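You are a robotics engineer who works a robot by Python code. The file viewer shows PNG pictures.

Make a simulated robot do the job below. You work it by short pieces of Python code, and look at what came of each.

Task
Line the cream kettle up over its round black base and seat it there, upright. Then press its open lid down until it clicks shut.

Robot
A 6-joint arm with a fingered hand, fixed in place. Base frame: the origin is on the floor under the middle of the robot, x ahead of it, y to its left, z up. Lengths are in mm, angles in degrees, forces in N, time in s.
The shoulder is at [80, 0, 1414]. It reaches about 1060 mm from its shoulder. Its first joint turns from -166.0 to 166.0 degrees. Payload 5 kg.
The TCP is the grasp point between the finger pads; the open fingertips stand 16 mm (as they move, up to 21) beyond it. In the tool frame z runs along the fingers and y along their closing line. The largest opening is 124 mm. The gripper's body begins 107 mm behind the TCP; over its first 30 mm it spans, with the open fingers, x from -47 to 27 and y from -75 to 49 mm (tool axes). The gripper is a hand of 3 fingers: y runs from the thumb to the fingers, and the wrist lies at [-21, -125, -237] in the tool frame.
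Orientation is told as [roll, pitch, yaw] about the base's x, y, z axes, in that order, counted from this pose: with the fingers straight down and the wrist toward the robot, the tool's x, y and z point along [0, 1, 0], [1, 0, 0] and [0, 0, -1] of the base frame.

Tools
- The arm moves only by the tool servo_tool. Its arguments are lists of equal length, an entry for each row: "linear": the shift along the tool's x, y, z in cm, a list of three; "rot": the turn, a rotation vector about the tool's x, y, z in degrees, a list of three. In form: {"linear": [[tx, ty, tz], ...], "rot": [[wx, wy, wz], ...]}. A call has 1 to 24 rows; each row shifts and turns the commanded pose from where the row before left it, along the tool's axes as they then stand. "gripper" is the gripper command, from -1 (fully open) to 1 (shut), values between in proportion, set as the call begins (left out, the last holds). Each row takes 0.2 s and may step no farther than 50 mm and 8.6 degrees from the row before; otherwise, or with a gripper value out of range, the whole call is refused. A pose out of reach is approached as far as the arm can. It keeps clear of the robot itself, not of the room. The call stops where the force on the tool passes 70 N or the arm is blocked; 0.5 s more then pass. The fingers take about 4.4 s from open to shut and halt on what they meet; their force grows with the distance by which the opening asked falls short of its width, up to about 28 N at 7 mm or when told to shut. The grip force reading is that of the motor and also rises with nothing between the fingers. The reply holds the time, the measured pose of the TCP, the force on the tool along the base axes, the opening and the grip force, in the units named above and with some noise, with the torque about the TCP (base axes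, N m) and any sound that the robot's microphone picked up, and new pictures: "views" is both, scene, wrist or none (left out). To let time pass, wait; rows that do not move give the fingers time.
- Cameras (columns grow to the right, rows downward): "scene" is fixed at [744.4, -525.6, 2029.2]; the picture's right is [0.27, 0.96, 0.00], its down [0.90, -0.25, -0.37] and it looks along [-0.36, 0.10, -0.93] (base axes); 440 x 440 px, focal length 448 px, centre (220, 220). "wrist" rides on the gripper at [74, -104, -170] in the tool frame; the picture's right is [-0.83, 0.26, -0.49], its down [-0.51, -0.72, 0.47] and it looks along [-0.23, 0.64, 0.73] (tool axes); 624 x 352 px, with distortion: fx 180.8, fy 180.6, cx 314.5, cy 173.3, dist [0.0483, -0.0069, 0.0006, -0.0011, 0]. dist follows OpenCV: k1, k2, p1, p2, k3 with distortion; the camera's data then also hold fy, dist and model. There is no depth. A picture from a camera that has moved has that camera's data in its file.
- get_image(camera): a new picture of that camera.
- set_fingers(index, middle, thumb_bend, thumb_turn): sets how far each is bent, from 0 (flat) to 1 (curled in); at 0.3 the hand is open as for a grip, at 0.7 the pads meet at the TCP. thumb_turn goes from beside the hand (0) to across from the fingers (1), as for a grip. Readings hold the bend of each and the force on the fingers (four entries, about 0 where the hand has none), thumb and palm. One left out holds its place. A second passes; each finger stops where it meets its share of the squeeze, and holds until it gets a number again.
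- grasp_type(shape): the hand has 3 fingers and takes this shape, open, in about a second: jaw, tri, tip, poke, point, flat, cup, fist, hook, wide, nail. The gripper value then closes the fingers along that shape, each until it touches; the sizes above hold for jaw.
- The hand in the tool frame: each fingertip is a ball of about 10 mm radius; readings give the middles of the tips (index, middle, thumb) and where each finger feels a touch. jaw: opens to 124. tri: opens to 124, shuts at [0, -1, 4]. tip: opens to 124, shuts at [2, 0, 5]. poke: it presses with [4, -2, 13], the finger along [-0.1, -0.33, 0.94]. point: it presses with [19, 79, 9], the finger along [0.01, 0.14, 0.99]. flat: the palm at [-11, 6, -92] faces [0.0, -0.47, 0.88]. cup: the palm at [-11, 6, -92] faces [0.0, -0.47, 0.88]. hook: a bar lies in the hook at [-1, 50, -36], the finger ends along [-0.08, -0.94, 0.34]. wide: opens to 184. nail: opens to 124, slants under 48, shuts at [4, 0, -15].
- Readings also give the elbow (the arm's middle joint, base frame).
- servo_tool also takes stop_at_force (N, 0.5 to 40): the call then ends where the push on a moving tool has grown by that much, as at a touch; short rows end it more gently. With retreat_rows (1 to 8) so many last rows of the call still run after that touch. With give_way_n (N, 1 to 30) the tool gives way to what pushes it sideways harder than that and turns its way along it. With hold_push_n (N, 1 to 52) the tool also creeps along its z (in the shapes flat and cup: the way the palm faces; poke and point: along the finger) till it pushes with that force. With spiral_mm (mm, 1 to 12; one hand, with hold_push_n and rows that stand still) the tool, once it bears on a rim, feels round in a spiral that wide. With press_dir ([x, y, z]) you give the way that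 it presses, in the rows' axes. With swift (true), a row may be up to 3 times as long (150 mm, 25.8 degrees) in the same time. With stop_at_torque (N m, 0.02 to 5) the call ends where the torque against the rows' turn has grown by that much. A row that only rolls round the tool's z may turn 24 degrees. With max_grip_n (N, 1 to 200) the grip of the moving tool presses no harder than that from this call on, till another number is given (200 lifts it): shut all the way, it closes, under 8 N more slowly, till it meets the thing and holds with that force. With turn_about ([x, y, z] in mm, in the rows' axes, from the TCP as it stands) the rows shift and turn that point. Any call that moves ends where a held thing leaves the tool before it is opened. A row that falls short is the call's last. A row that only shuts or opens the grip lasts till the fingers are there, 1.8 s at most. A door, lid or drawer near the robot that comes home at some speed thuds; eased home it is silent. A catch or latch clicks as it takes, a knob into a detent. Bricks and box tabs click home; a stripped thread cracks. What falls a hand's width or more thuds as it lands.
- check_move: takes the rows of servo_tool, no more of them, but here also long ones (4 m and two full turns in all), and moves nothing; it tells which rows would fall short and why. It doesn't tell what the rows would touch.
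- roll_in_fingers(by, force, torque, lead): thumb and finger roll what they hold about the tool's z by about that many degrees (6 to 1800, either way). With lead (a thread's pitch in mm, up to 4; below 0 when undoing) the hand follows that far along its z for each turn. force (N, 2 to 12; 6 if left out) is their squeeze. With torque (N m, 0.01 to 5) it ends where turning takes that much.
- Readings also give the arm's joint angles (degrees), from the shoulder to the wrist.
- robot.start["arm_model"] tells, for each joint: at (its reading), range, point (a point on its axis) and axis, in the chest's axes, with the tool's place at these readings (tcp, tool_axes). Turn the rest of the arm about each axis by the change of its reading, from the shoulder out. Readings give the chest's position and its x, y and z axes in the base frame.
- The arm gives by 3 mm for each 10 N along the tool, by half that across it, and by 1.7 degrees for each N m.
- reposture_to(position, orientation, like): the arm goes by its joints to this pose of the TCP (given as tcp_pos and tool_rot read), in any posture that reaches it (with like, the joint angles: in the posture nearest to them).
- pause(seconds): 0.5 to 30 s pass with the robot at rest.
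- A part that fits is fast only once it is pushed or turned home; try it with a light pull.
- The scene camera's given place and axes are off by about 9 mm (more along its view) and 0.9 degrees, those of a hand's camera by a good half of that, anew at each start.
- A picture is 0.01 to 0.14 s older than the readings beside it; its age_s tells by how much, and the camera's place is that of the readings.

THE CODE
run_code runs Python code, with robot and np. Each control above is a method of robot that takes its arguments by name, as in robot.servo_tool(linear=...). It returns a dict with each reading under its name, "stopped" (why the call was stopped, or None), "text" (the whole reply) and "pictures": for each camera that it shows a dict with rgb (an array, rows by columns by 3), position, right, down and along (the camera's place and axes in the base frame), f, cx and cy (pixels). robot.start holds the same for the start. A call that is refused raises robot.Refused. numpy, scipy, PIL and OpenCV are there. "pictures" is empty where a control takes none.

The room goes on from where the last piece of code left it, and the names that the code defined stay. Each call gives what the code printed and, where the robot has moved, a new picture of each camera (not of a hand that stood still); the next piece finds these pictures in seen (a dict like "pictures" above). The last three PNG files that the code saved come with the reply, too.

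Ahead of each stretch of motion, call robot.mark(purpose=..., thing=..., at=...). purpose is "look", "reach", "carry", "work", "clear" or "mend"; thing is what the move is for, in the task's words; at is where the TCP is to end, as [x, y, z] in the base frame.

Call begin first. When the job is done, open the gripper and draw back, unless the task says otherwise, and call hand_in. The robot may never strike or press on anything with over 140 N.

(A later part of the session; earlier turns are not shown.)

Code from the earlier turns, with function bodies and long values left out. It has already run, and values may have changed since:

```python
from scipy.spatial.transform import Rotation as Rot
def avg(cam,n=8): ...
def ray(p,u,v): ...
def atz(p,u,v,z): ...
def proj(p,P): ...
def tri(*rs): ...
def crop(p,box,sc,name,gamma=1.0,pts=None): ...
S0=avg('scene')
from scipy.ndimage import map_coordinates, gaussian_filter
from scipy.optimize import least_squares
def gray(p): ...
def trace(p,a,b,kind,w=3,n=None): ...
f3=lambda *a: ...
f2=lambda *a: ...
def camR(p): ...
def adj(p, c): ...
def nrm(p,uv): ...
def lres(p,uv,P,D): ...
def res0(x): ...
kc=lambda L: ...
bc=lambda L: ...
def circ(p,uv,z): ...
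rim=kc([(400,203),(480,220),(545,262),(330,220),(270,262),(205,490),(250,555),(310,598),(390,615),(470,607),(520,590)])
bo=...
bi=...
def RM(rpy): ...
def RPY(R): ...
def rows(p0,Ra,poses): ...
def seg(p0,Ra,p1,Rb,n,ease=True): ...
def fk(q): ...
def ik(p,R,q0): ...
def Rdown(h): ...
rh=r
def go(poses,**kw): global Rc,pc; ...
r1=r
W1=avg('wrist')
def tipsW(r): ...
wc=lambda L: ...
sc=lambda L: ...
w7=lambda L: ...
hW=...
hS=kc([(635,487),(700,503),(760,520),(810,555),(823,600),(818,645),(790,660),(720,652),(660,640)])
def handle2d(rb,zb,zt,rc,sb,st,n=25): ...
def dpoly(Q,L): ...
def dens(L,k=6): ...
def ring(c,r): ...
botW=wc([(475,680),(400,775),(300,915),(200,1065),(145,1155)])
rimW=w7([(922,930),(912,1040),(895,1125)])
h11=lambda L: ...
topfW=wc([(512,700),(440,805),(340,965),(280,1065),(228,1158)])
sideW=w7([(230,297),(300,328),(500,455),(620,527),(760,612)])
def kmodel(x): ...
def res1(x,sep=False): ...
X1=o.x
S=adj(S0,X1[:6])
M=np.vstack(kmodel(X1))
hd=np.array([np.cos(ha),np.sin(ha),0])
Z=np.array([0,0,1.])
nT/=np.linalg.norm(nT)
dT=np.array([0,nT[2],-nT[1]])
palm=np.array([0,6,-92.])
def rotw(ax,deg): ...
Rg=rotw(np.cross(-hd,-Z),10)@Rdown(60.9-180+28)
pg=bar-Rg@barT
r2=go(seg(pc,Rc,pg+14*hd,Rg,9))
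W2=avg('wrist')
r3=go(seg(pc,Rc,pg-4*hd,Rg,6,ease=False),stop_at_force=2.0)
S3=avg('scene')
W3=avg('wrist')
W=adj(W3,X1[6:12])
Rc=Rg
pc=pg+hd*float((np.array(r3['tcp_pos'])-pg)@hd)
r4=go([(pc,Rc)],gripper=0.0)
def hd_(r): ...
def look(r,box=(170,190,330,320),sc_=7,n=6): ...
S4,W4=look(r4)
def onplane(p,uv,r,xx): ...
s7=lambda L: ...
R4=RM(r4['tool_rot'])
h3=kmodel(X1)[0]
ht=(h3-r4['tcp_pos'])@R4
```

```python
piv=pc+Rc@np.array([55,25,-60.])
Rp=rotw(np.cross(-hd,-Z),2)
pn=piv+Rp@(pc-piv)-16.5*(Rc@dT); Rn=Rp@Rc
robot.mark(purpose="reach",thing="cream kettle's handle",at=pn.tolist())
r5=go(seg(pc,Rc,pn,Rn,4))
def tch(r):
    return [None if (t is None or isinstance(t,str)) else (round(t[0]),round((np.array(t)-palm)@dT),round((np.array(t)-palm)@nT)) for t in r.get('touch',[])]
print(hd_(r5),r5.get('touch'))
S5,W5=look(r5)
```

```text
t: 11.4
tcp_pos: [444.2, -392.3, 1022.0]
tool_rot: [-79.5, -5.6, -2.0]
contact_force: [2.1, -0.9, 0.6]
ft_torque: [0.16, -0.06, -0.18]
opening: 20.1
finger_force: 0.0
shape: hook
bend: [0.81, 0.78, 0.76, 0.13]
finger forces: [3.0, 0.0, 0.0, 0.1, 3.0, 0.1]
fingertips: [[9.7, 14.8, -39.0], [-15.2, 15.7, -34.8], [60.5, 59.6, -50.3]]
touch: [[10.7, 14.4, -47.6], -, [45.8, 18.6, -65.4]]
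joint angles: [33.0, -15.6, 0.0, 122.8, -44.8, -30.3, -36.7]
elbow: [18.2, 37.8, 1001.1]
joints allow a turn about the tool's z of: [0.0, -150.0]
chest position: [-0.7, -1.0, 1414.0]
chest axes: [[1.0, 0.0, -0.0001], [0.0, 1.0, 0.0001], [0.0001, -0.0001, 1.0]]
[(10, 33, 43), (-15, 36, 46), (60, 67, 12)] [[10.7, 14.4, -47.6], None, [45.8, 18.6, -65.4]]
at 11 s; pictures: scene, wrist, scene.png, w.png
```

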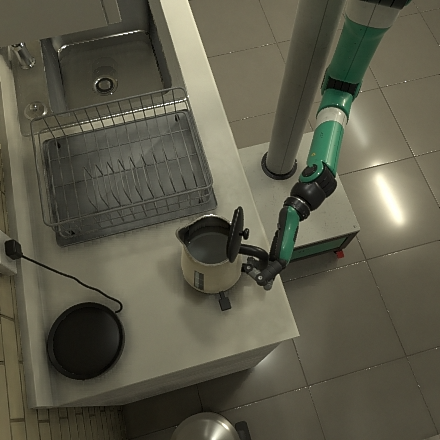

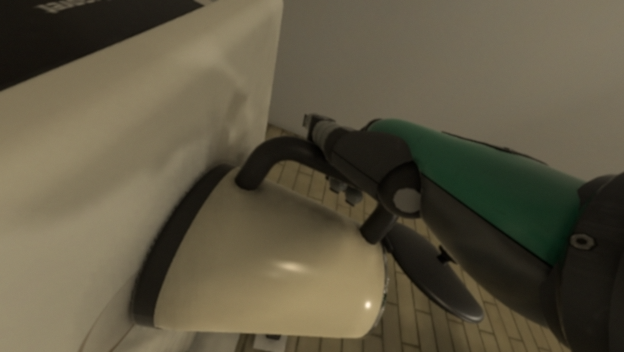

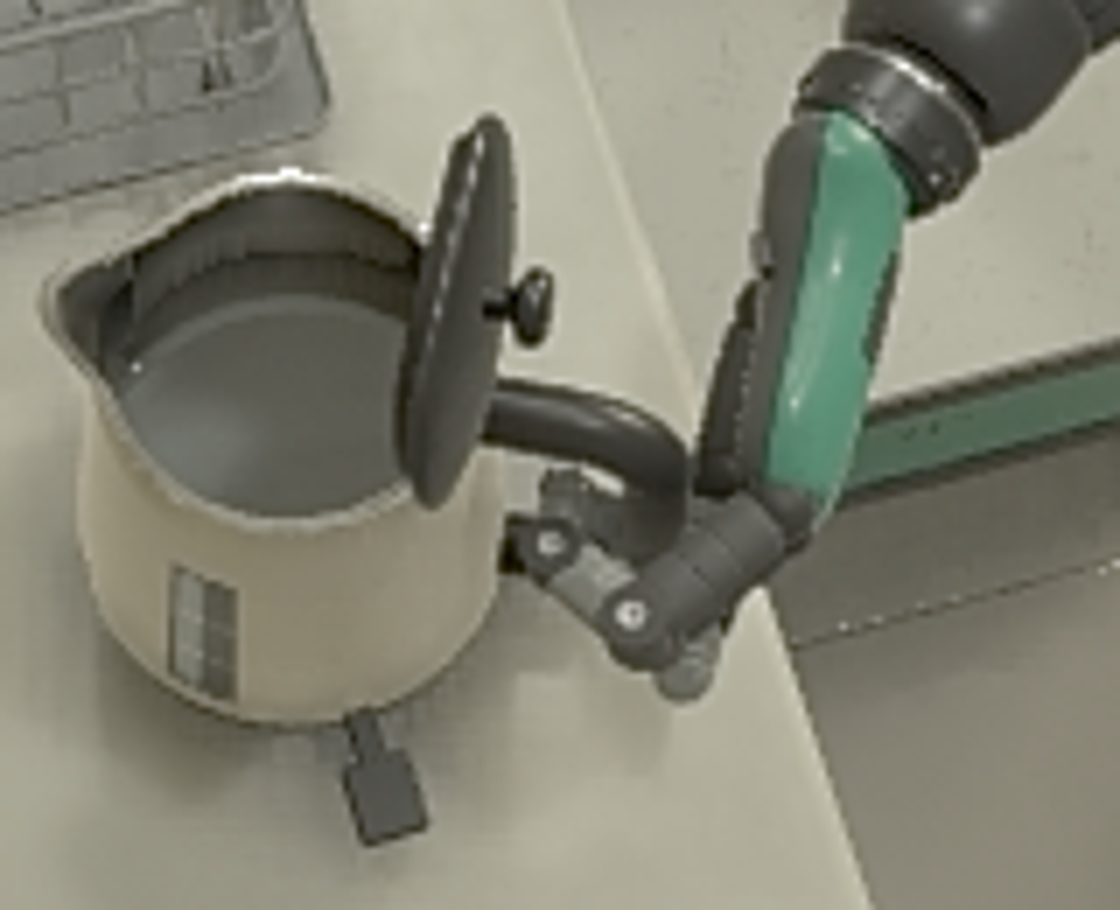

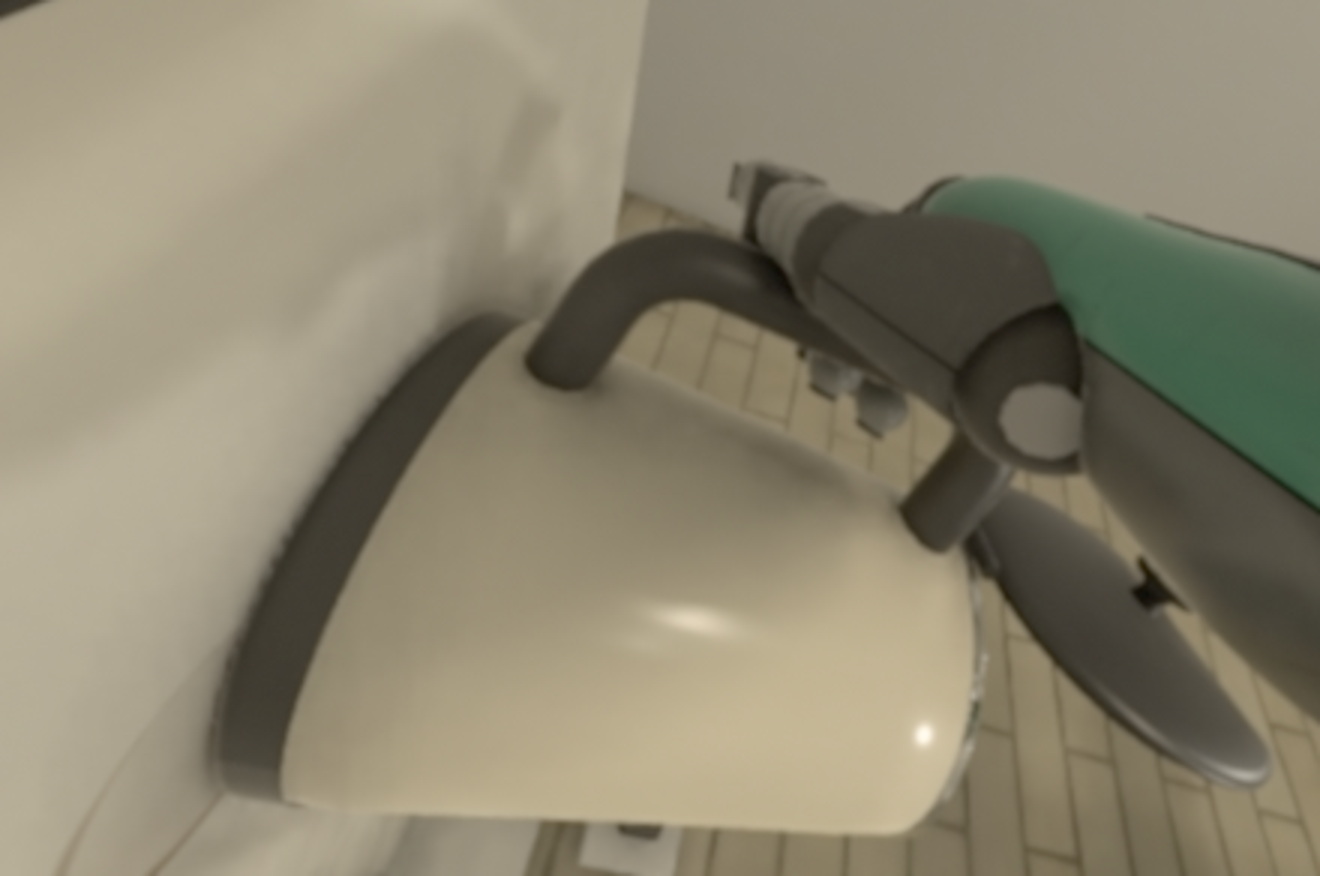

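```python
pn=pc-10*(Rc@dT)
r6=go([(pc,Rc),(pc,Rc)]+seg(pc,Rc,pn,Rc,3),gripper=-0.4)
print(hd_(r6),tch(r6))
S6,W6=look(r6)
```

```text
t: 13.1
tcp_pos: [437.4, -386.2, 1021.0]
tool_rot: [-79.3, -5.7, -1.7]
contact_force: [0.7, 1.0, -0.6]
ft_torque: [0.0, 0.01, 0.0]
opening: 27.9
finger_force: 0.0
shape: hook
bend: [0.75, 0.73, 0.33, 0.13]
finger forces: [0.0, 0.0, 0.2, 0.0, 2.1, 0.1]
fingertips: [[11.4, 24.0, -30.1], [-15.1, 24.9, -23.8], [64.5, 59.3, -50.9]]
touch: [-, -, [48.6, 27.7, -59.5]]
joint angles: [33.4, -17.1, 0.0, 124.0, -44.1, -29.6, -37.1]
elbow: [11.7, 45.5, 1002.5]
joints allow a turn about the tool's z of: [0.0, -150.0]
chest position: [-0.8, -0.9, 1414.0]
chest axes: [[1.0, 0.0, 0.0], [0.0, 1.0, 0.0], [0.0, 0.0, 1.0]]
[(11, 45, 46), (-15, 49, 51), (64, 66, 11)] [None, None, (49, 34, 18)]
at 13 s; pictures: scene, wrist, scene.png, w.png
```

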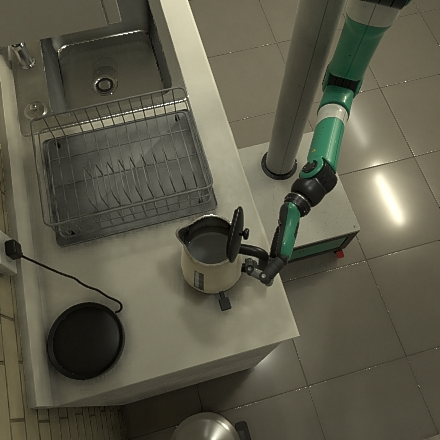

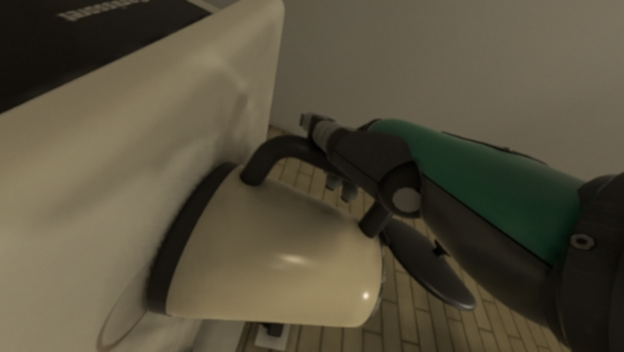

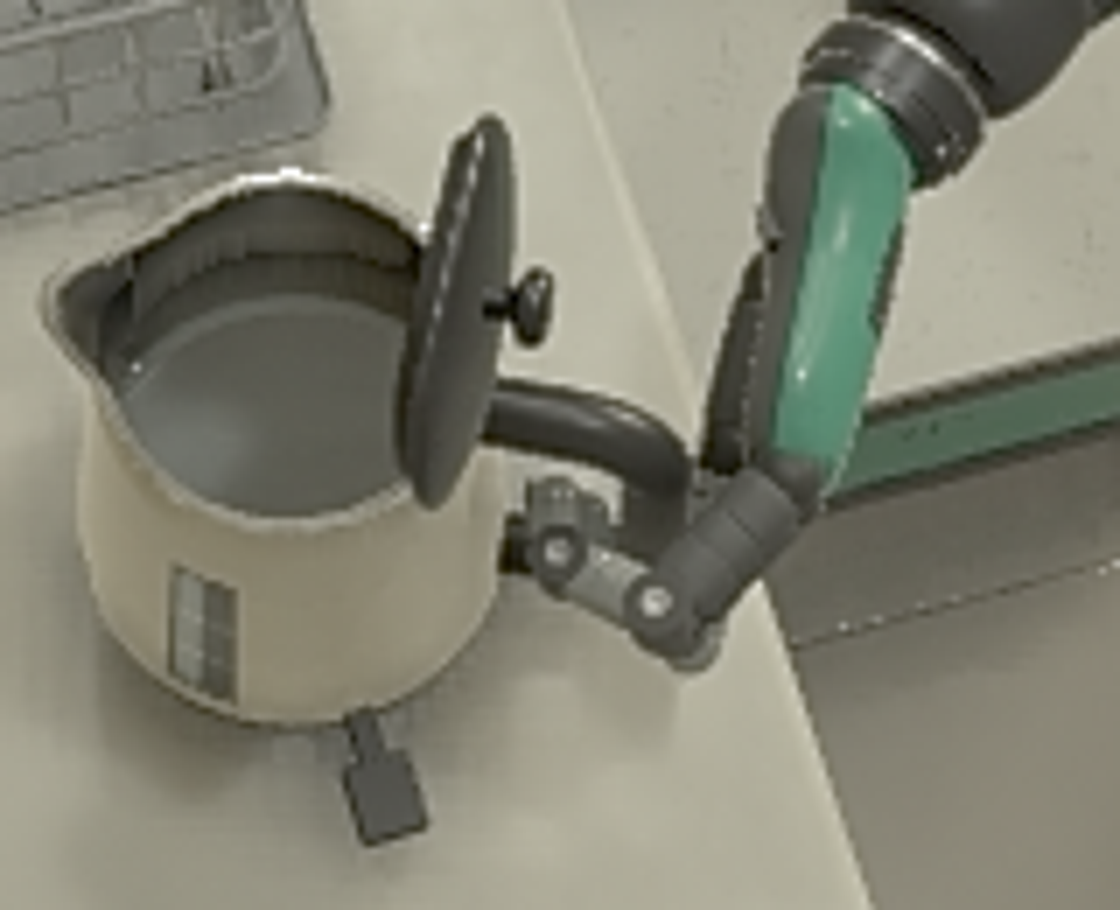

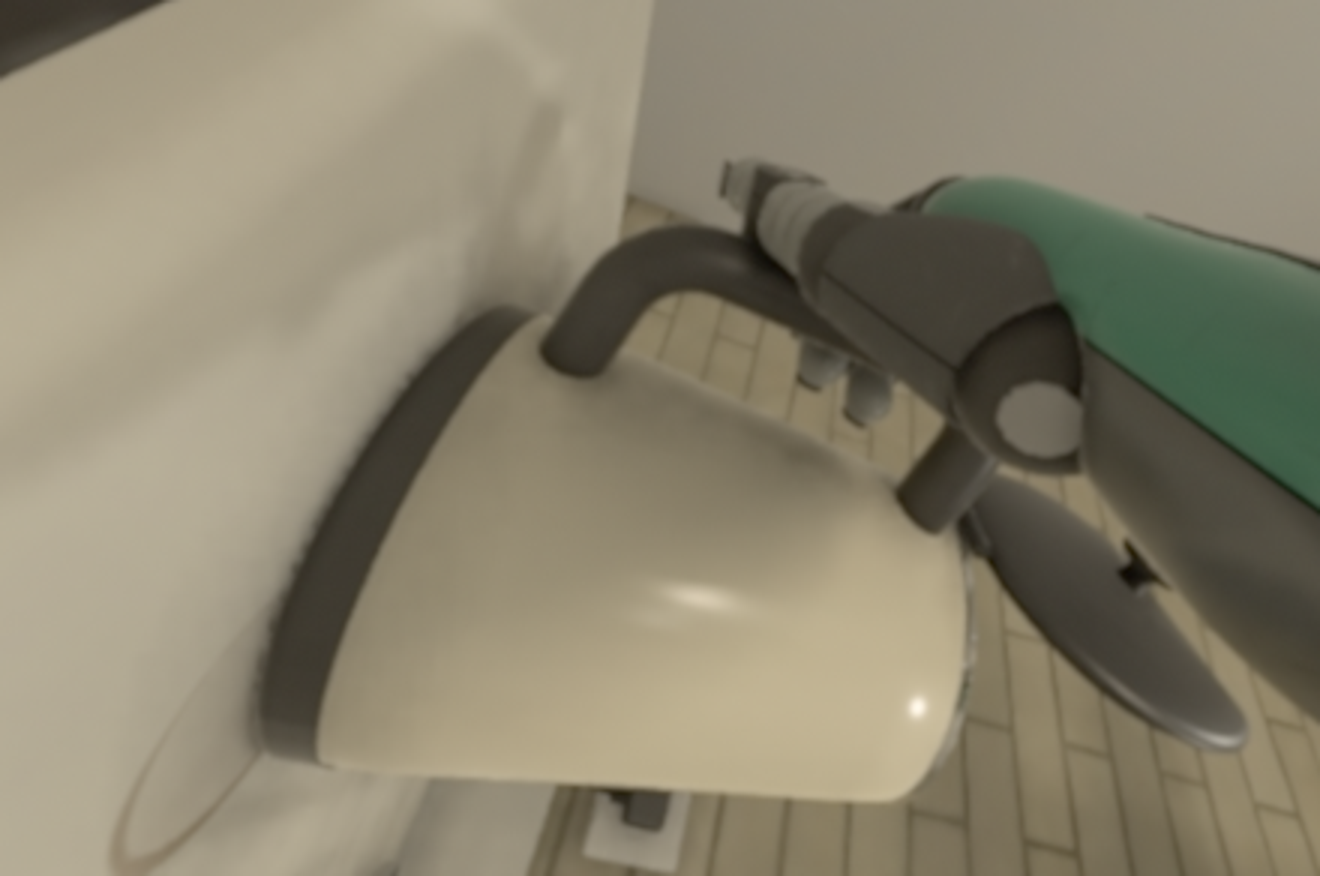

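```python
r7=go([(pc,Rc)],gripper=1.0)
print(hd_(r7),tch(r7))
S7,W7=look(r7)
```

```text
t: 14.8
tcp_pos: [438.4, -387.3, 1021.8]
tool_rot: [-79.0, -5.6, -1.6]
contact_force: [2.6, -3.0, 1.6]
mean force: [1.92, -0.58, 0.84]
ft_torque: [0.3, 0.03, -0.03]
opening: 12.2
finger_force: 28.3
shape: hook
bend: [0.82, 0.91, 0.77, 0.13]
finger forces: [7.1, 13.6, 0.0, 0.1, 5.8, 0.0]
fingertips: [[10.6, 10.2, -39.9], [-14.6, 4.1, -54.9], [62.2, 58.8, -52.0]]
touch: [[11.8, 16.8, -46.1], [-15.5, 35.1, -61.8], [49.2, 24.7, -60.9]]
joint angles: [33.5, -16.9, 0.0, 124.1, -43.0, -30.0, -38.0]
elbow: [9.5, 46.3, 1003.5]
joints allow a turn about the tool's z of: [0.0, -150.0]
chest position: [-0.8, -1.0, 1414.0]
chest axes: [[1.0, 0.0, 0.0], [0.0, 1.0, 0.0001], [0.0, -0.0001, 1.0]]
[(11, 28, 44), (-15, 16, 34), (62, 65, 10)] [(12, 31, 35), (-16, 40, 13), (49, 31, 19)]
at 15 s; pictures: scene, wrist, scene.png, w.png
```

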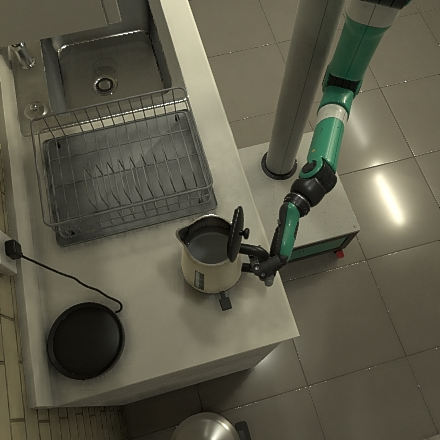

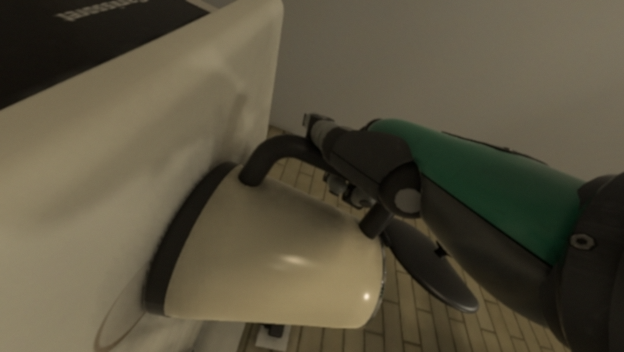

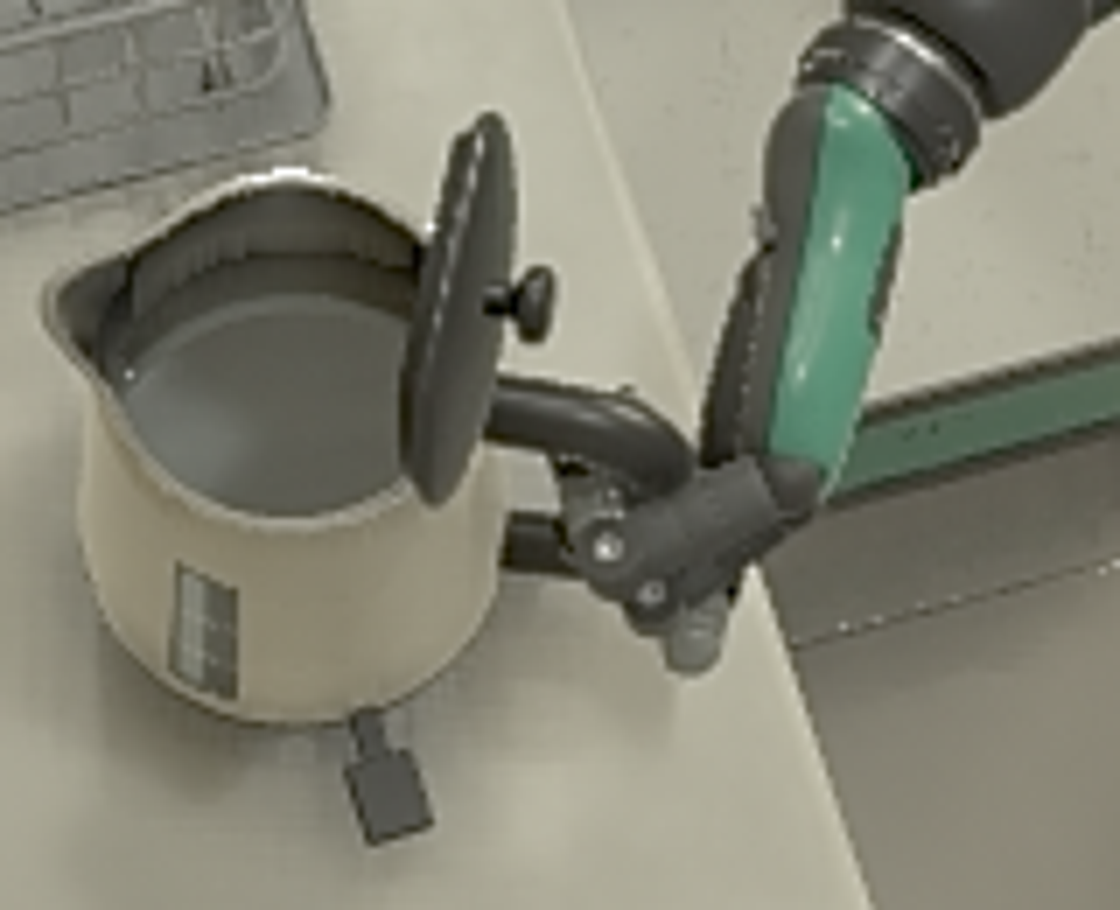

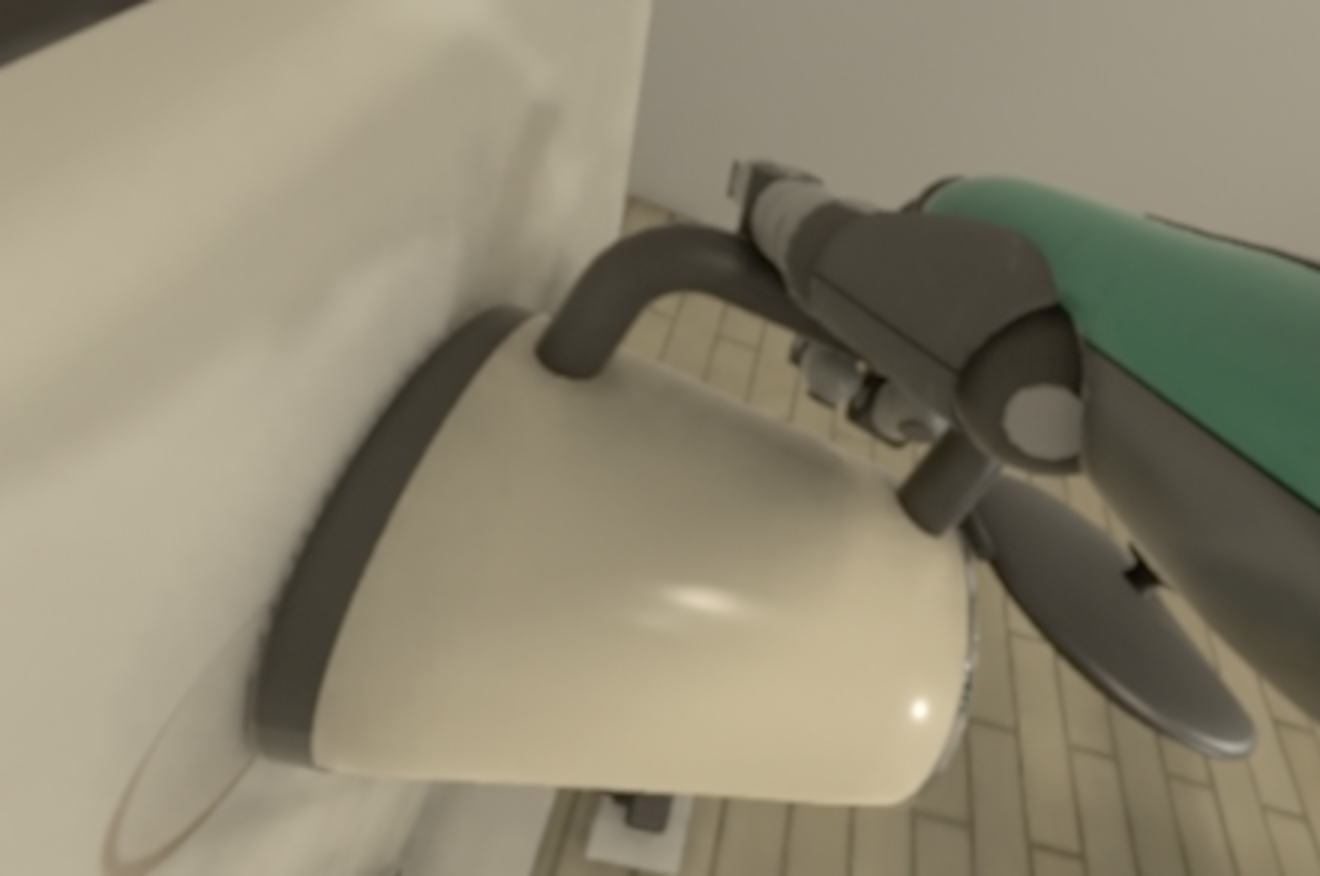

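```python
ha=np.radians(66);hd=np.array([np.cos(ha),np.sin(ha),0])
barT=palm+31*dT+21*nT
piv=pc+Rc@barT
Rp=rotw(np.cross(-hd,-Z),-4)
pn=piv+Rp@(pc-piv)+[0,0,32]; Rn=Rp@Rc
robot.mark(purpose="carry",thing="cream kettle",at=[540,-722,1045])
r8=go(seg(pc,Rc,pn,Rn,7))
print(hd_(r8),tch(r8),pn,RPY(Rn))
S8,W8=look(r8)
```

```text
t: 17.0
tcp_pos: [435.9, -388.9, 1060.1]
tool_rot: [-83.3, -4.5, -1.3]
contact_force: [0.4, -0.3, -14.5]
ft_torque: [0.09, -0.95, -0.01]
opening: 2.0
finger_force: 28.0
shape: hook
bend: [0.93, 1.0, 0.75, 0.11]
finger forces: [13.4, 32.2, 0.0, 0.0, 26.3, 0.0]
fingertips: [[9.5, -5.7, -57.4], [-14.7, -8.0, -71.1], [61.4, 62.7, -56.0]]
touch: [[10.6, 2.6, -55.9], [-13.5, 6.7, -53.9], [46.1, 21.8, -68.7]]
joint angles: [33.0, -16.4, 0.0, 127.5, -43.2, -31.3, -42.7]
elbow: [14.2, 43.1, 1004.2]
joints allow a turn about the tool's z of: [0.0, -150.0]
chest position: [-0.5, -1.2, 1414.0]
chest axes: [[1.0, 0.0, -0.0003], [0.0, 1.0, 0.0003], [0.0003, -0.0003, 1.0]]
[(10, 6, 36), (-15, -3, 25), (61, 67, 5)] [(11, 14, 33), (-14, 19, 33), (46, 25, 13)] [ 435.59 -388.23 1060.23] [-83.08  -4.07  -1.31]
at 17 s; pictures: scene, wrist, scene.png, w.png
```

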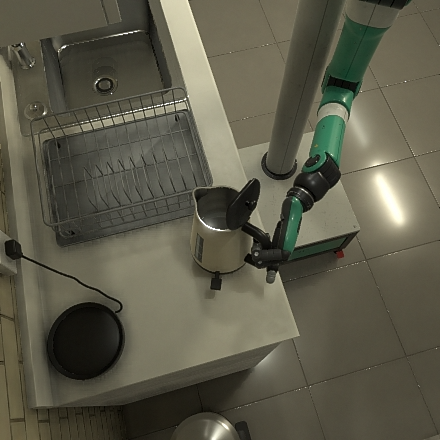

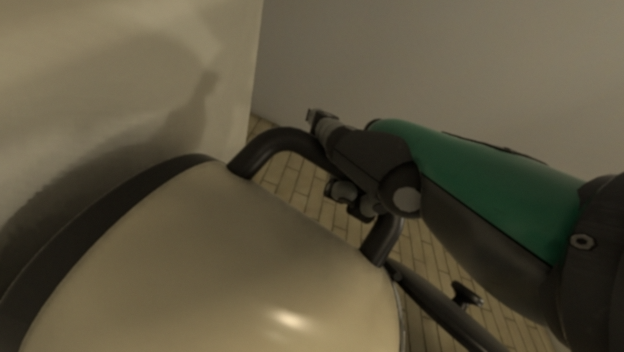

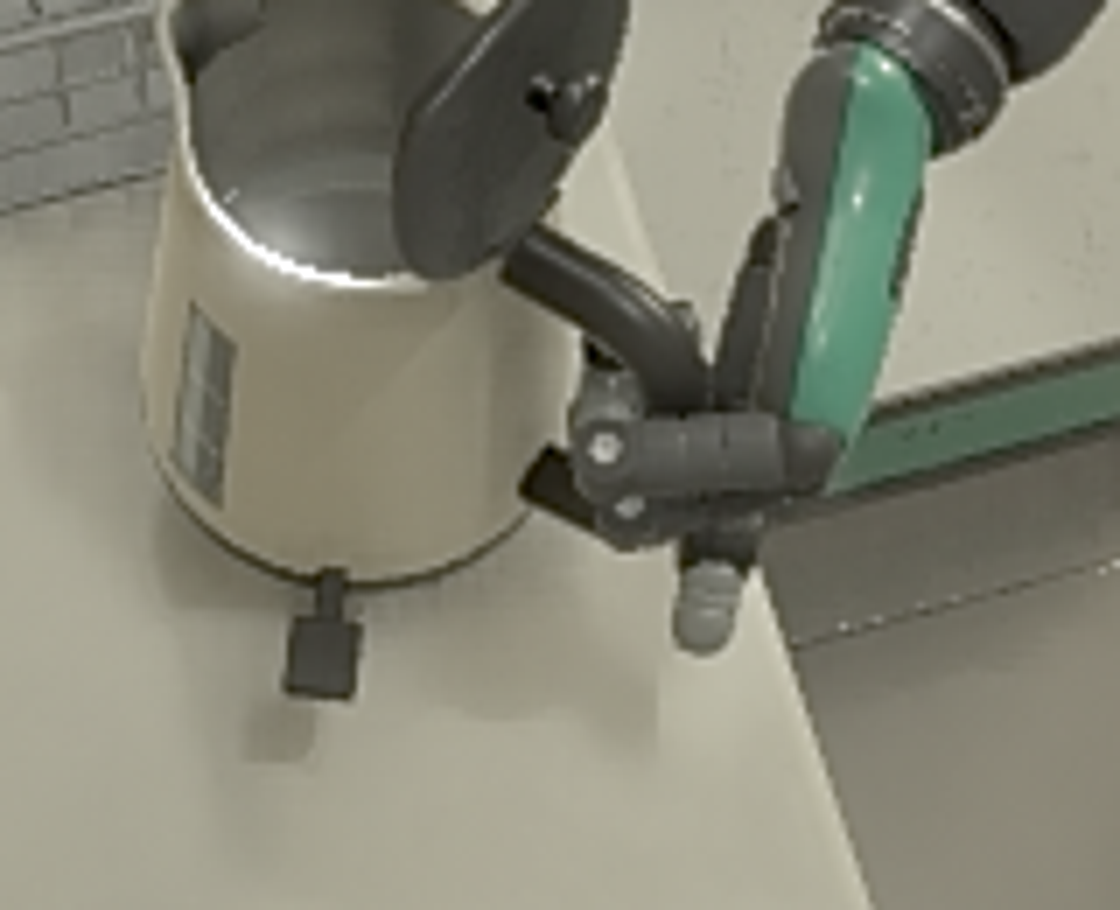

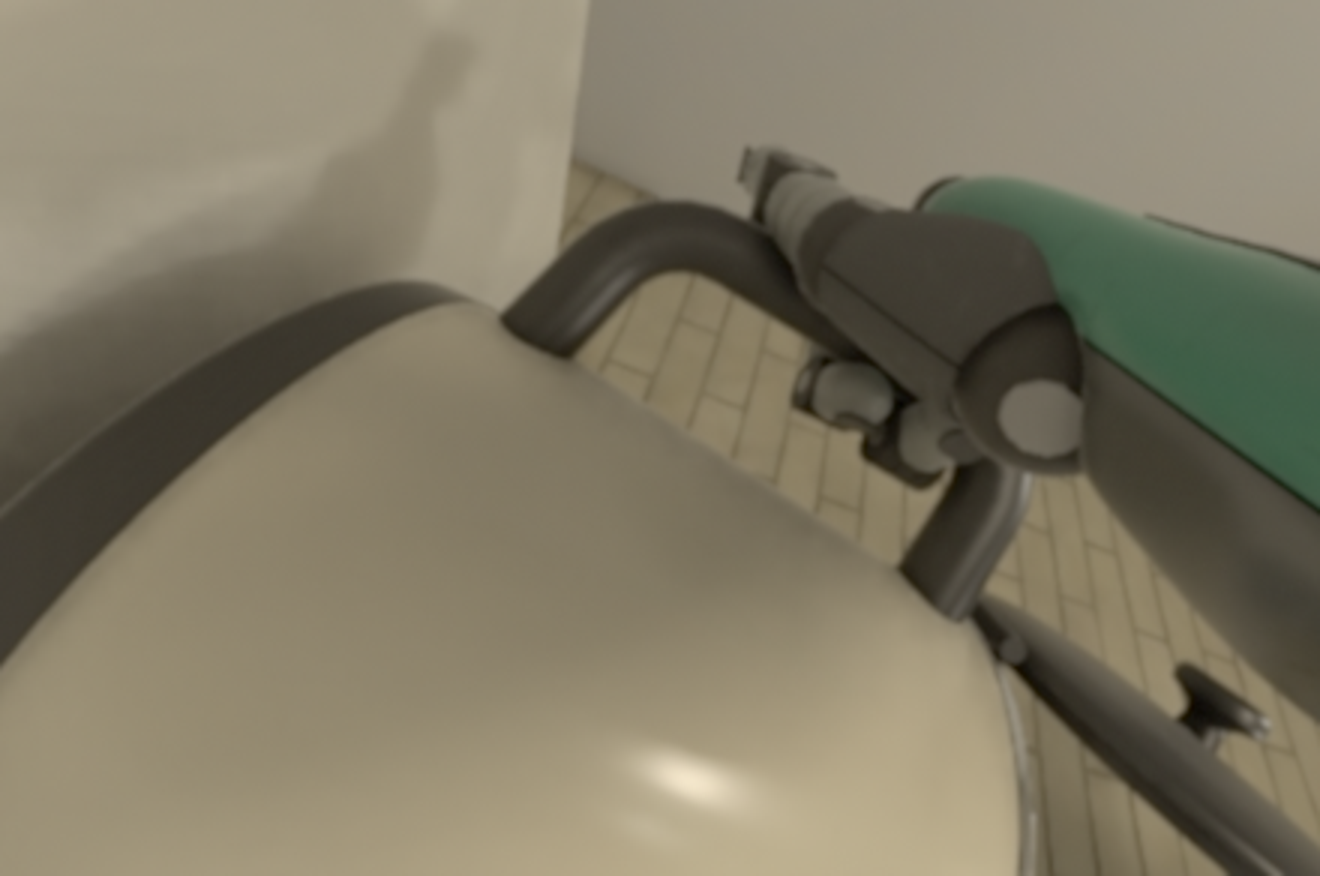

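```python
w3=lambda L:np.array(L)/3+[59.5,59.5]
w5=lambda L:np.array(L)/5+[79.5,129.5]
def snap(p,pts,w=2.0,ch=None):
    a=np.asarray(p['rgb'],float);pts=np.array(pts,float);t=np.gradient(pts,axis=0);t/=np.linalg.norm(t,axis=1)[:,None];ss=np.arange(-w,w+.01,.05);o=[]
    gs=[gaussian_filter(a[...,c],.6) for c in range(3)]
    for c,tt in zip(pts,t):
        n=np.array([-tt[1],tt[0]])
        sc_=sum(np.gradient(np.mean([map_coordinates(g,((c+tt*k)[None]+ss[:,None]*n)[:,::-1].T,order=3,mode='nearest') for k in(-1,0,1)],0))**2 for g in gs)
        o.append(c+n*ss[np.argmax(sc_)])
    return np.array(o)
def kpose(v): # x,y,z,yaw,tx,ty
    return np.array(v[:3],float),Rot.from_rotvec(np.radians([v[4],v[5],0])).as_matrix()@rotw(Z,v[3])
ZS=np.array([20,65,110,155,198.])
def rays(p,uv,kp):
    c,R=kp;D=nrm(p,uv)@camR(p).T;return R.T@(p['position']-c),D@R
from scipy.interpolate import CubicSpline
def silres(p,uv,kp,rs):
    o,D=rays(p,uv,kp);out=[];cs=CubicSpline(ZS,rs,bc_type='natural')
    for d in D:
        t0=((np.array([0,0,100])-o)@d)/(d@d);t=t0+np.linspace(-130,130,521)/np.linalg.norm(d);Q=o+t[:,None]*d
        zc=np.clip(Q[:,2],5,200);e=np.hypot(Q[:,0],Q[:,1])-cs(zc)+np.abs(Q[:,2]-zc);out.append(e.min()*p['f']/t0)
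    return np.array(out)
def ringres(p,uv,kp,r,z,near=True):
    c,R=kp;o=R.T@(p['position']-c);a0=np.arctan2(o[1],o[0]);a=a0+np.linspace(-1,1,121)*(1.7 if near else np.pi)
    return dpoly(uv,proj(p,c+np.c_[r*np.cos(a),r*np.sin(a),z+0*a]@R.T))
def hres(p,uv,kp,hp):
    h=dens(handle2d(*hp,n=10),4);return dpoly(uv,proj(p,kp[0]+np.c_[h[:,0],0*h[:,0],h[:,1]]@kp[1].T))
def pres(p,uv,kp,P_): return (proj(p,kp[0]+kp[1]@np.array(P_))[0]-uv)
OBS=[(W4,'A','cream',snap(W4,w5([(720,213),(650,280),(580,362),(500,470),(400,630),(320,770),(260,915),(235,1050)]))),
(W4,'A','foot',snap(W4,w5([(600,222),(500,310),(400,420),(300,555),(220,690),(150,850)]))),
(W6,'B','cream',snap(W6,w3([(520,330),(470,390),(420,470),(370,565),(335,660),(318,745)]))),
(W6,'B','foot',snap(W6,w3([(470,325),(400,405),(340,495),(290,595),(263,690)]))),
(W6,'B','sil',snap(W6,w3([(450,776),(520,781),(620,790),(750,797),(850,801)]))),
(W6,'B','sil',snap(W6,w3([(650,362),(750,417),(850,465)]))),
(W5,'B','cream',snap(W5,w3([(505,340),(450,405),(400,485),(350,575),(305,680),(282,780)]))),
(W5,'B','sil',snap(W5,w3([(450,814),(560,820),(720,826),(870,834)]))),
(W1,'A','cream',snap(W1,topfW)),(W1,'A','foot',snap(W1,botW[1:])),(W1,'A','sil',snap(W1,sideW[2:])),(W1,'A','rim',rimW),(W1,'A','handle',hW[:10]),
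(W2,'A','handle',np.array([(238,528),(280,460),(335,412),(400,397),(470,412),(560,452),(812,625),(795,690),(745,755)])/4+[179.5,59.5]),
(W2,'A','knob',np.array([1057,842])/4+[179.5,59.5]),(W1,'A','knob',w7((1255,932))),(S0,'A','knob',kc((688,373))),(S6,'B','knob',s7((535,306))),
(W4,'A','rim',np.array([(490,520),(499,610),(490,710),(462,810),(430,890)])/5+[289.5,169.5]),
(S0,'A','handle',hS),(S0,'A','rim',rim),(S0,'A','sil',snap(S0,kc([(175,505),(168,580),(177,655),(200,712),(250,770),(320,815),(400,833),(520,805),(570,770),(625,705)]),1)),(S0,'A','sil',kc([(660,560),(660,590)])),
(S6,'B','sil',snap(S6,s7([(82,450),(78,510),(88,575),(115,635),(165,688),(225,716),(290,724),(400,697),(450,655),(485,600)]),1)),
(S6,'B','handle',s7([(500,410),(560,420),(610,433),(515,545)])),
(S0,'A','lever',kc((497,920))),(S6,'B','lever',s7((385,797))),(W1,'A','lever',wc((575,618))),(S0,'A','spout',kc((128,335))),(S6,'B','spout',s7((42,300)))]
def kres(p,kind,uv,kp,m):
    if kind=='cream': return ringres(p,uv,kp,m[0],m[1])
    if kind=='foot': return ringres(p,uv,kp,m[2],0)*.5
    if kind=='rim': return ringres(p,uv,kp,m[3],m[4],p.get('dist') is not None)
    if kind=='sil': return silres(p,uv,kp,m[5:10])
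    if kind=='handle': return hres(p,uv,kp,m[10:16])*.6
    if kind=='knob': return pres(p,uv,kp,[m[16],0,m[17]])
    if kind=='lever': return pres(p,uv,kp,m[18:21])
    if kind=='spout': return pres(p,uv,kp,[m[21],0,m[4]])*.5
def cal(p,x): return adj(p,x[6:12] if p.get('dist') is not None else x[:6])
def res2(x,sep=False):
    m=x[27:];kp=dict(A=kpose([x[20],x[21],x[22],x[23],0,0]),B=kpose([x[24],x[25],x[22],x[26],0,0]))
    r=[res0(x[:20])*.5]+[kres(cal(p,x),k,uv,kp[a],m)/.4 for p,a,k,uv in OBS]
    Sx=cal(S0,x)
    r+=[(proj(Sx,tipsW(r1)[1])[0]-h11((160,975)))/.5,(proj(Sx,tipsW(r2)[1])[0]-s7((559,651)))/.5,(proj(Sx,tipsW(rh)[1])[0]-(np.array([337,757])/7+[349.5,289.5])),
        (proj(cal(W1,x),tipsW(r1)[:2])-wc([(924,452),(984,493)])).ravel()/.7,[(x[22]-x[18]-3)/2],np.diff(m[5:10],3)/1,[(m[5]-m[0])/1.5]]
    return r if sep else np.concatenate(r)
x=np.r_[X1[:20],412,-445,900,61,411,-444,66, 77,18,76,58.5,200, 77,76,72,66,60, 124,46,181,36,10,6, 73,280, 53,-93,22,-78]
o=least_squares(res2,x,loss='soft_l1',diff_step=None,x_scale='jac',max_nfev=25);X2=o.x;KM=X2[27:]
print(X2[:20],X2[20:27],KM,sep='\n');print(np.sqrt(np.diag(np.linalg.pinv(o.jac.T@o.jac))))
for ob,a in zip(OBS+[(0,'','')]*9,res2(X2,True)[1:]): print(ob[1:3],np.array(a))
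crop(S8,(175,165,305,305),8,'scene.png',0.6);crop(W8,(0,100,540,352),3,'w.png',0.6)
```

```text
[  -0.22    0.02   -0.36   10.41  -24.69   14.26    0.02    0.13    0.12   -5.08   -1.21    2.22    0.28  449.51  323.94 -137.96  635.8  -278.55  890.46
 1090.2 ]
[ 407.7  -442.52  899.88   59.09  404.45 -442.84   62.63]
[ 77.76  16.03  76.12  59.5  197.44  77.14  73.73  68.94  63.74  58.71 126.63  45.39 175.78  31.32  13.37   7.58  74.41 278.    55.67 -97.84  21.45 -78.28]
[0.15 0.12 0.16 2.42 2.76 3.61 0.14 0.17 0.1  1.04 0.92 1.7  0.16 1.1  3.84 2.66 1.31 1.25 4.93 3.93 1.23 1.12 1.05 0.37 1.15 1.15 0.56 0.71 0.45 1.28 0.44
 0.89 0.41 0.43 0.49 0.54 0.85 0.81 1.94 1.98 3.84 3.31 2.75 0.72 1.47 1.17 1.12 1.14 1.74]
('A', 'cream') [ 0.63  0.38 -0.   -0.22 -0.12 -0.23  0.34  1.76]
('A', 'foot') [-1.23 -0.44  0.29  0.78  0.48 -2.91]
('B', 'cream') [ 3.35  2.31  2.13  1.77  1.22 -0.11]
('B', 'foot') [ 0.44  0.26  0.72  1.02 -0.32]
('B', 'sil') [-0.29 -1.55 -0.91 -1.1  -1.02]
('B', 'sil') [-0.56 -1.25 -5.74]
('B', 'cream') [-2.19 -3.43 -4.01 -4.91 -5.4  -4.66]
('B', 'sil') [2.47 1.67 2.17 1.2 ]
('A', 'cream') [-0.23  0.4   0.33  0.04  0.06]
('A', 'foot') [-0.23 -0.12 -0.28 -0.38]
('A', 'sil') [1.54 1.37 0.73]
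('A', 'rim') [-0.   -0.51 -0.61]
('A', 'handle') [-1.56  1.46  0.46 -1.12 -1.88 -1.05 -0.12  1.11  2.16  0.17]
('A', 'handle') [ 0.26 -0.03  0.18 -0.39 -0.51  0.62  0.21 -3.67  0.47]
('A', 'knob') [-0.25 -0.63]
('A', 'knob') [1.9  0.06]
('A', 'knob') [-0.44  1.36]
('B', 'knob') [-1.77 -0.19]
('A', 'rim') [ 0.88 -0.75 -0.14  1.71 -1.18]
('A', 'handle') [-0.4   0.24  0.49 -1.86 -1.67  0.18  0.3   0.17  0.36]
('A', 'rim') [ 0.31 -1.36 -2.96 -0.73 -2.85  0.1   0.15  0.74 -0.21  0.05  1.26]
('A', 'sil') [-1.73  2.17  0.86  1.45  0.41 -0.73 -1.93 -1.89 -1.41 -0.59]
('A', 'sil') [1.25 0.52]
('B', 'sil') [-0.32  1.06 -1.02  0.31 -0.65 -0.83 -0.99  0.43  1.06  2.2 ]
('B', 'handle') [-0.68  0.22  0.23  1.41]
('A', 'lever') [1.49 2.34]
('B', 'lever') [-0.09  0.2 ]
('A', 'lever') [-0.26  1.71]
('A', 'spout') [ 0.89 -0.44]
('B', 'spout') [-0.46 -0.79]
('', '') [-0.22  1.67]
('', '') [0.81 1.8 ]
('', '') [-2.43 -1.14]
('', '') [ 0.52  0.83 -0.53  0.61]
('', '') [3.21]
('', '') [0.95 0.61]
('', '') [-0.42]
at 17 s; pictures: scene.png, w.png
```

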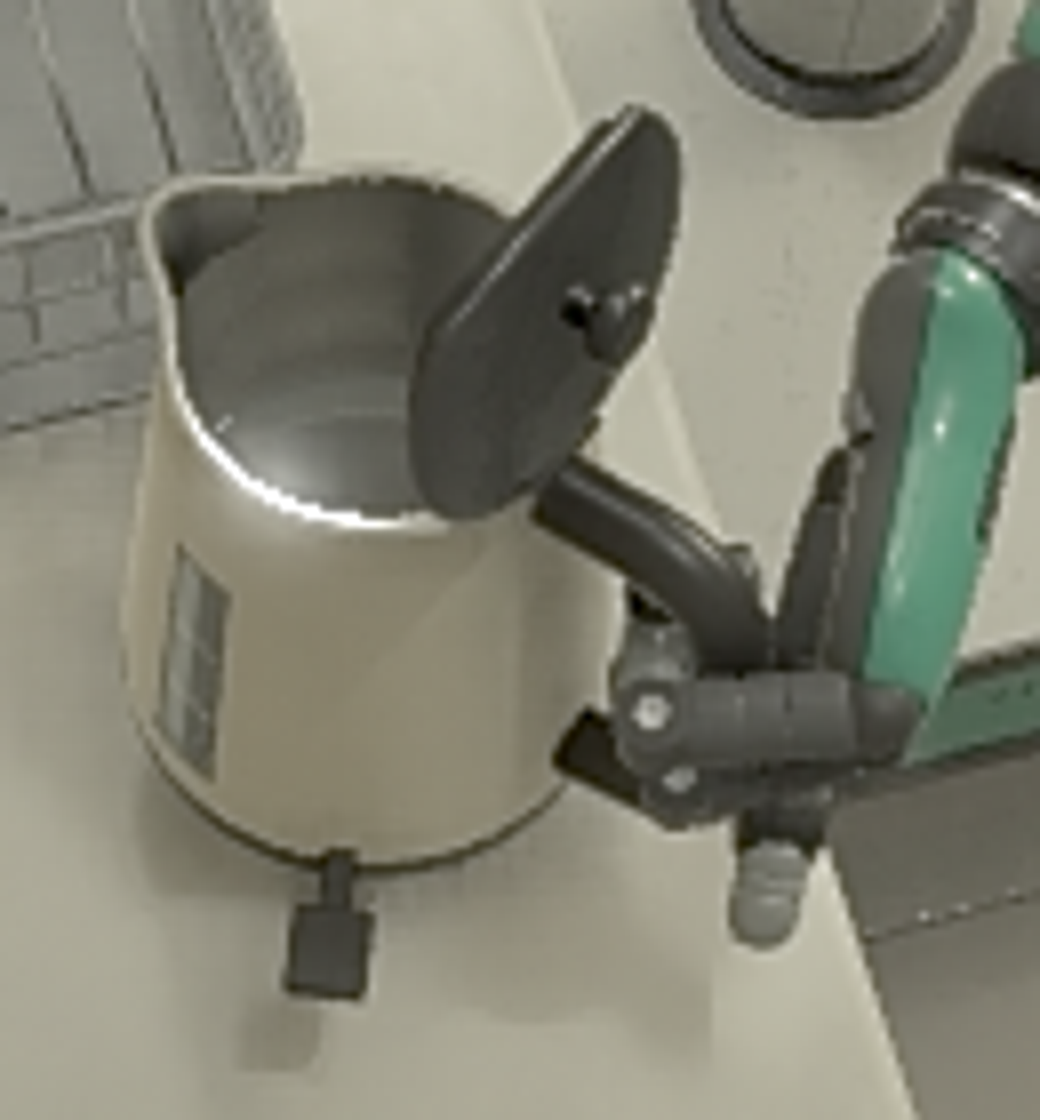

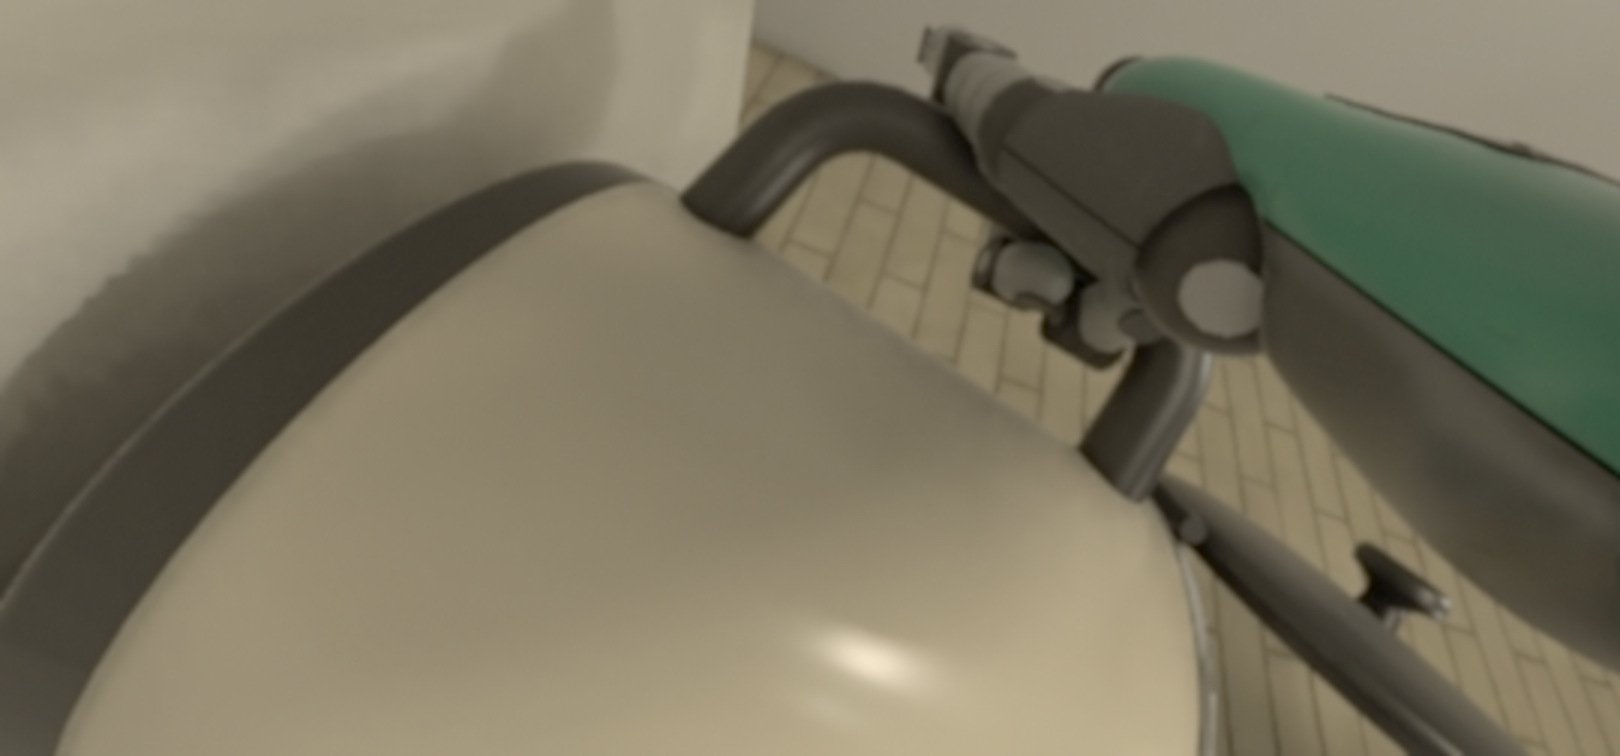

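```python
S=cal(S0,X2)
s8=lambda L:np.array(L)/8+[174.5,164.5]; w8=lambda L:np.array(L)/3+[-.5,99.5]
OS8=[(S8,'rim',s8([(350,172),(420,176),(480,193),(510,213)])),(S8,'rim',s8([(165,330),(170,390),(200,445),(250,492),(320,522),(400,530)])),
(S8,'sil',snap(S8,s8([(152,450),(138,530),(124,610),(124,665)]),1)),(S8,'cream',s8([(175,772),(230,822),(285,848),(400,860),(470,842),(530,803)])),
(S8,'foot',s8([(200,812),(270,855),(400,874),(480,850),(540,808)])),
(S8,'handle',s8([(560,492),(620,528),(680,570),(725,625),(580,743),(620,775)])),(S8,'knob',s8((617,325))),(S8,'lever',s8((328,950))),(S8,'spout',s8((150,190)))]
OW8=[(W8,'cream',snap(W8,w8([(600,192),(530,227),(450,283),(350,367),(250,465),(160,570),(90,675)]))),(W8,'foot',snap(W8,w8([(540,168),(460,197),(370,247),(280,308),(180,390),(90,483),(20,570)]))),
(W8,'sil',snap(W8,w8([(790,262),(870,316),(950,368),(1040,425)]))),(W8,'rim',w8([(1198,580),(1212,650),(1217,720)])),(W8,'knob',w8((1403,583))),
(W8,'handle',w8([(722,212),(760,168),(810,128),(865,116),(920,135),(970,170),(1120,470),(1160,405)]))]
def fitk(O,v0,verbose=True):
    f=lambda v:np.concatenate([kres(cal(p,X2),k,uv,kpose(v),KM)/.4 for p,k,uv in O])
    o=least_squares(f,v0,loss='soft_l1')
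    if verbose: print(o.x,'rms',np.sqrt(np.mean(o.fun**2)).round(2),'sd',np.sqrt(np.diag(np.linalg.pinv(o.jac.T@o.jac))))
    return o.x
v0=[385,-410,935,42,0,-8]
vs=fitk(OS8,v0);vw=fitk(OW8,v0);v8=fitk(OS8+OW8,v0)
def kpts(v):
    c,R=kpose(v) if len(v)==6 else v;m=KM;h=dens(handle2d(*m[10:16],n=6),3)
    return c+np.vstack([ring([0,0,0],m[2]),ring([0,0,m[1]],m[0]),ring([0,0,m[4]],m[3]),np.c_[h[:,0],0*h[:,0],h[:,1]],[m[16],0,m[17]],m[18:21],[m[21],0,m[4]]])@R.T
def room():
    a=np.radians(X2[12]);ex=np.array([np.cos(a),np.sin(a),0]);ey=np.array([-ex[1],ex[0],0]);c=np.r_[X2[16:18],897]
    return np.vstack([c-ex*t for t in range(0,500,15)]+[c-ey*t for t in range(0,620,20)])
crop(S8,(175,165,305,305),8,'scene.png',0.6,[((255,0,0),proj(S,kpts(v8))),((0,255,0),proj(S,tipsW(r8)))])
crop(W8,(0,0,540,352),3,'w.png',0.6,[((255,0,0),proj(cal(W8,X2),kpts(v8))),((0,0,255),proj(cal(W8,X2),room()))])
crop(W6,(0,0,540,352),3,'w6.png',0.6,[((0,0,255),proj(cal(W6,X2),room()))])
for z in(900,915,920,925,930): print('base',z,circ(S,bo,z),circ(S,bi,z))
```

```text
[ 367.77 -408.56  901.83   38.8    -2.93   -8.35] rms 0.97 sd [1.11 0.61 3.55 0.4  0.21 0.24]
[ 371.4  -408.31  923.96   37.9    -2.62   -7.65] rms 1.6 sd [0.44 0.56 0.11 0.51 0.24 0.16]
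[ 372.22 -408.71  923.7    38.1    -2.59   -7.76] rms 1.9 sd [0.4  0.48 0.15 0.36 0.17 0.13]
base 900 (array([ 509.  , -788.51,   91.68]), np.float64(0.83)) (array([ 509.69, -786.81,   80.67]), np.float64(0.75))
base 915 (array([ 511.82, -784.77,   90.46]), np.float64(0.82)) (array([ 512.5 , -783.09,   79.59]), np.float64(0.74))
base 920 (array([ 512.75, -783.52,   90.05]), np.float64(0.81)) (array([ 513.43, -781.86,   79.24]), np.float64(0.74))
base 925 (array([ 513.69, -782.28,   89.65]), np.float64(0.81)) (array([ 514.37, -780.62,   78.88]), np.float64(0.73))
base 930 (array([ 514.63, -781.03,   89.24]), np.float64(0.81)) (array([ 515.3 , -779.38,   78.52]), np.float64(0.73))
at 17 s; pictures: scene.png, w.png, w6.png
```

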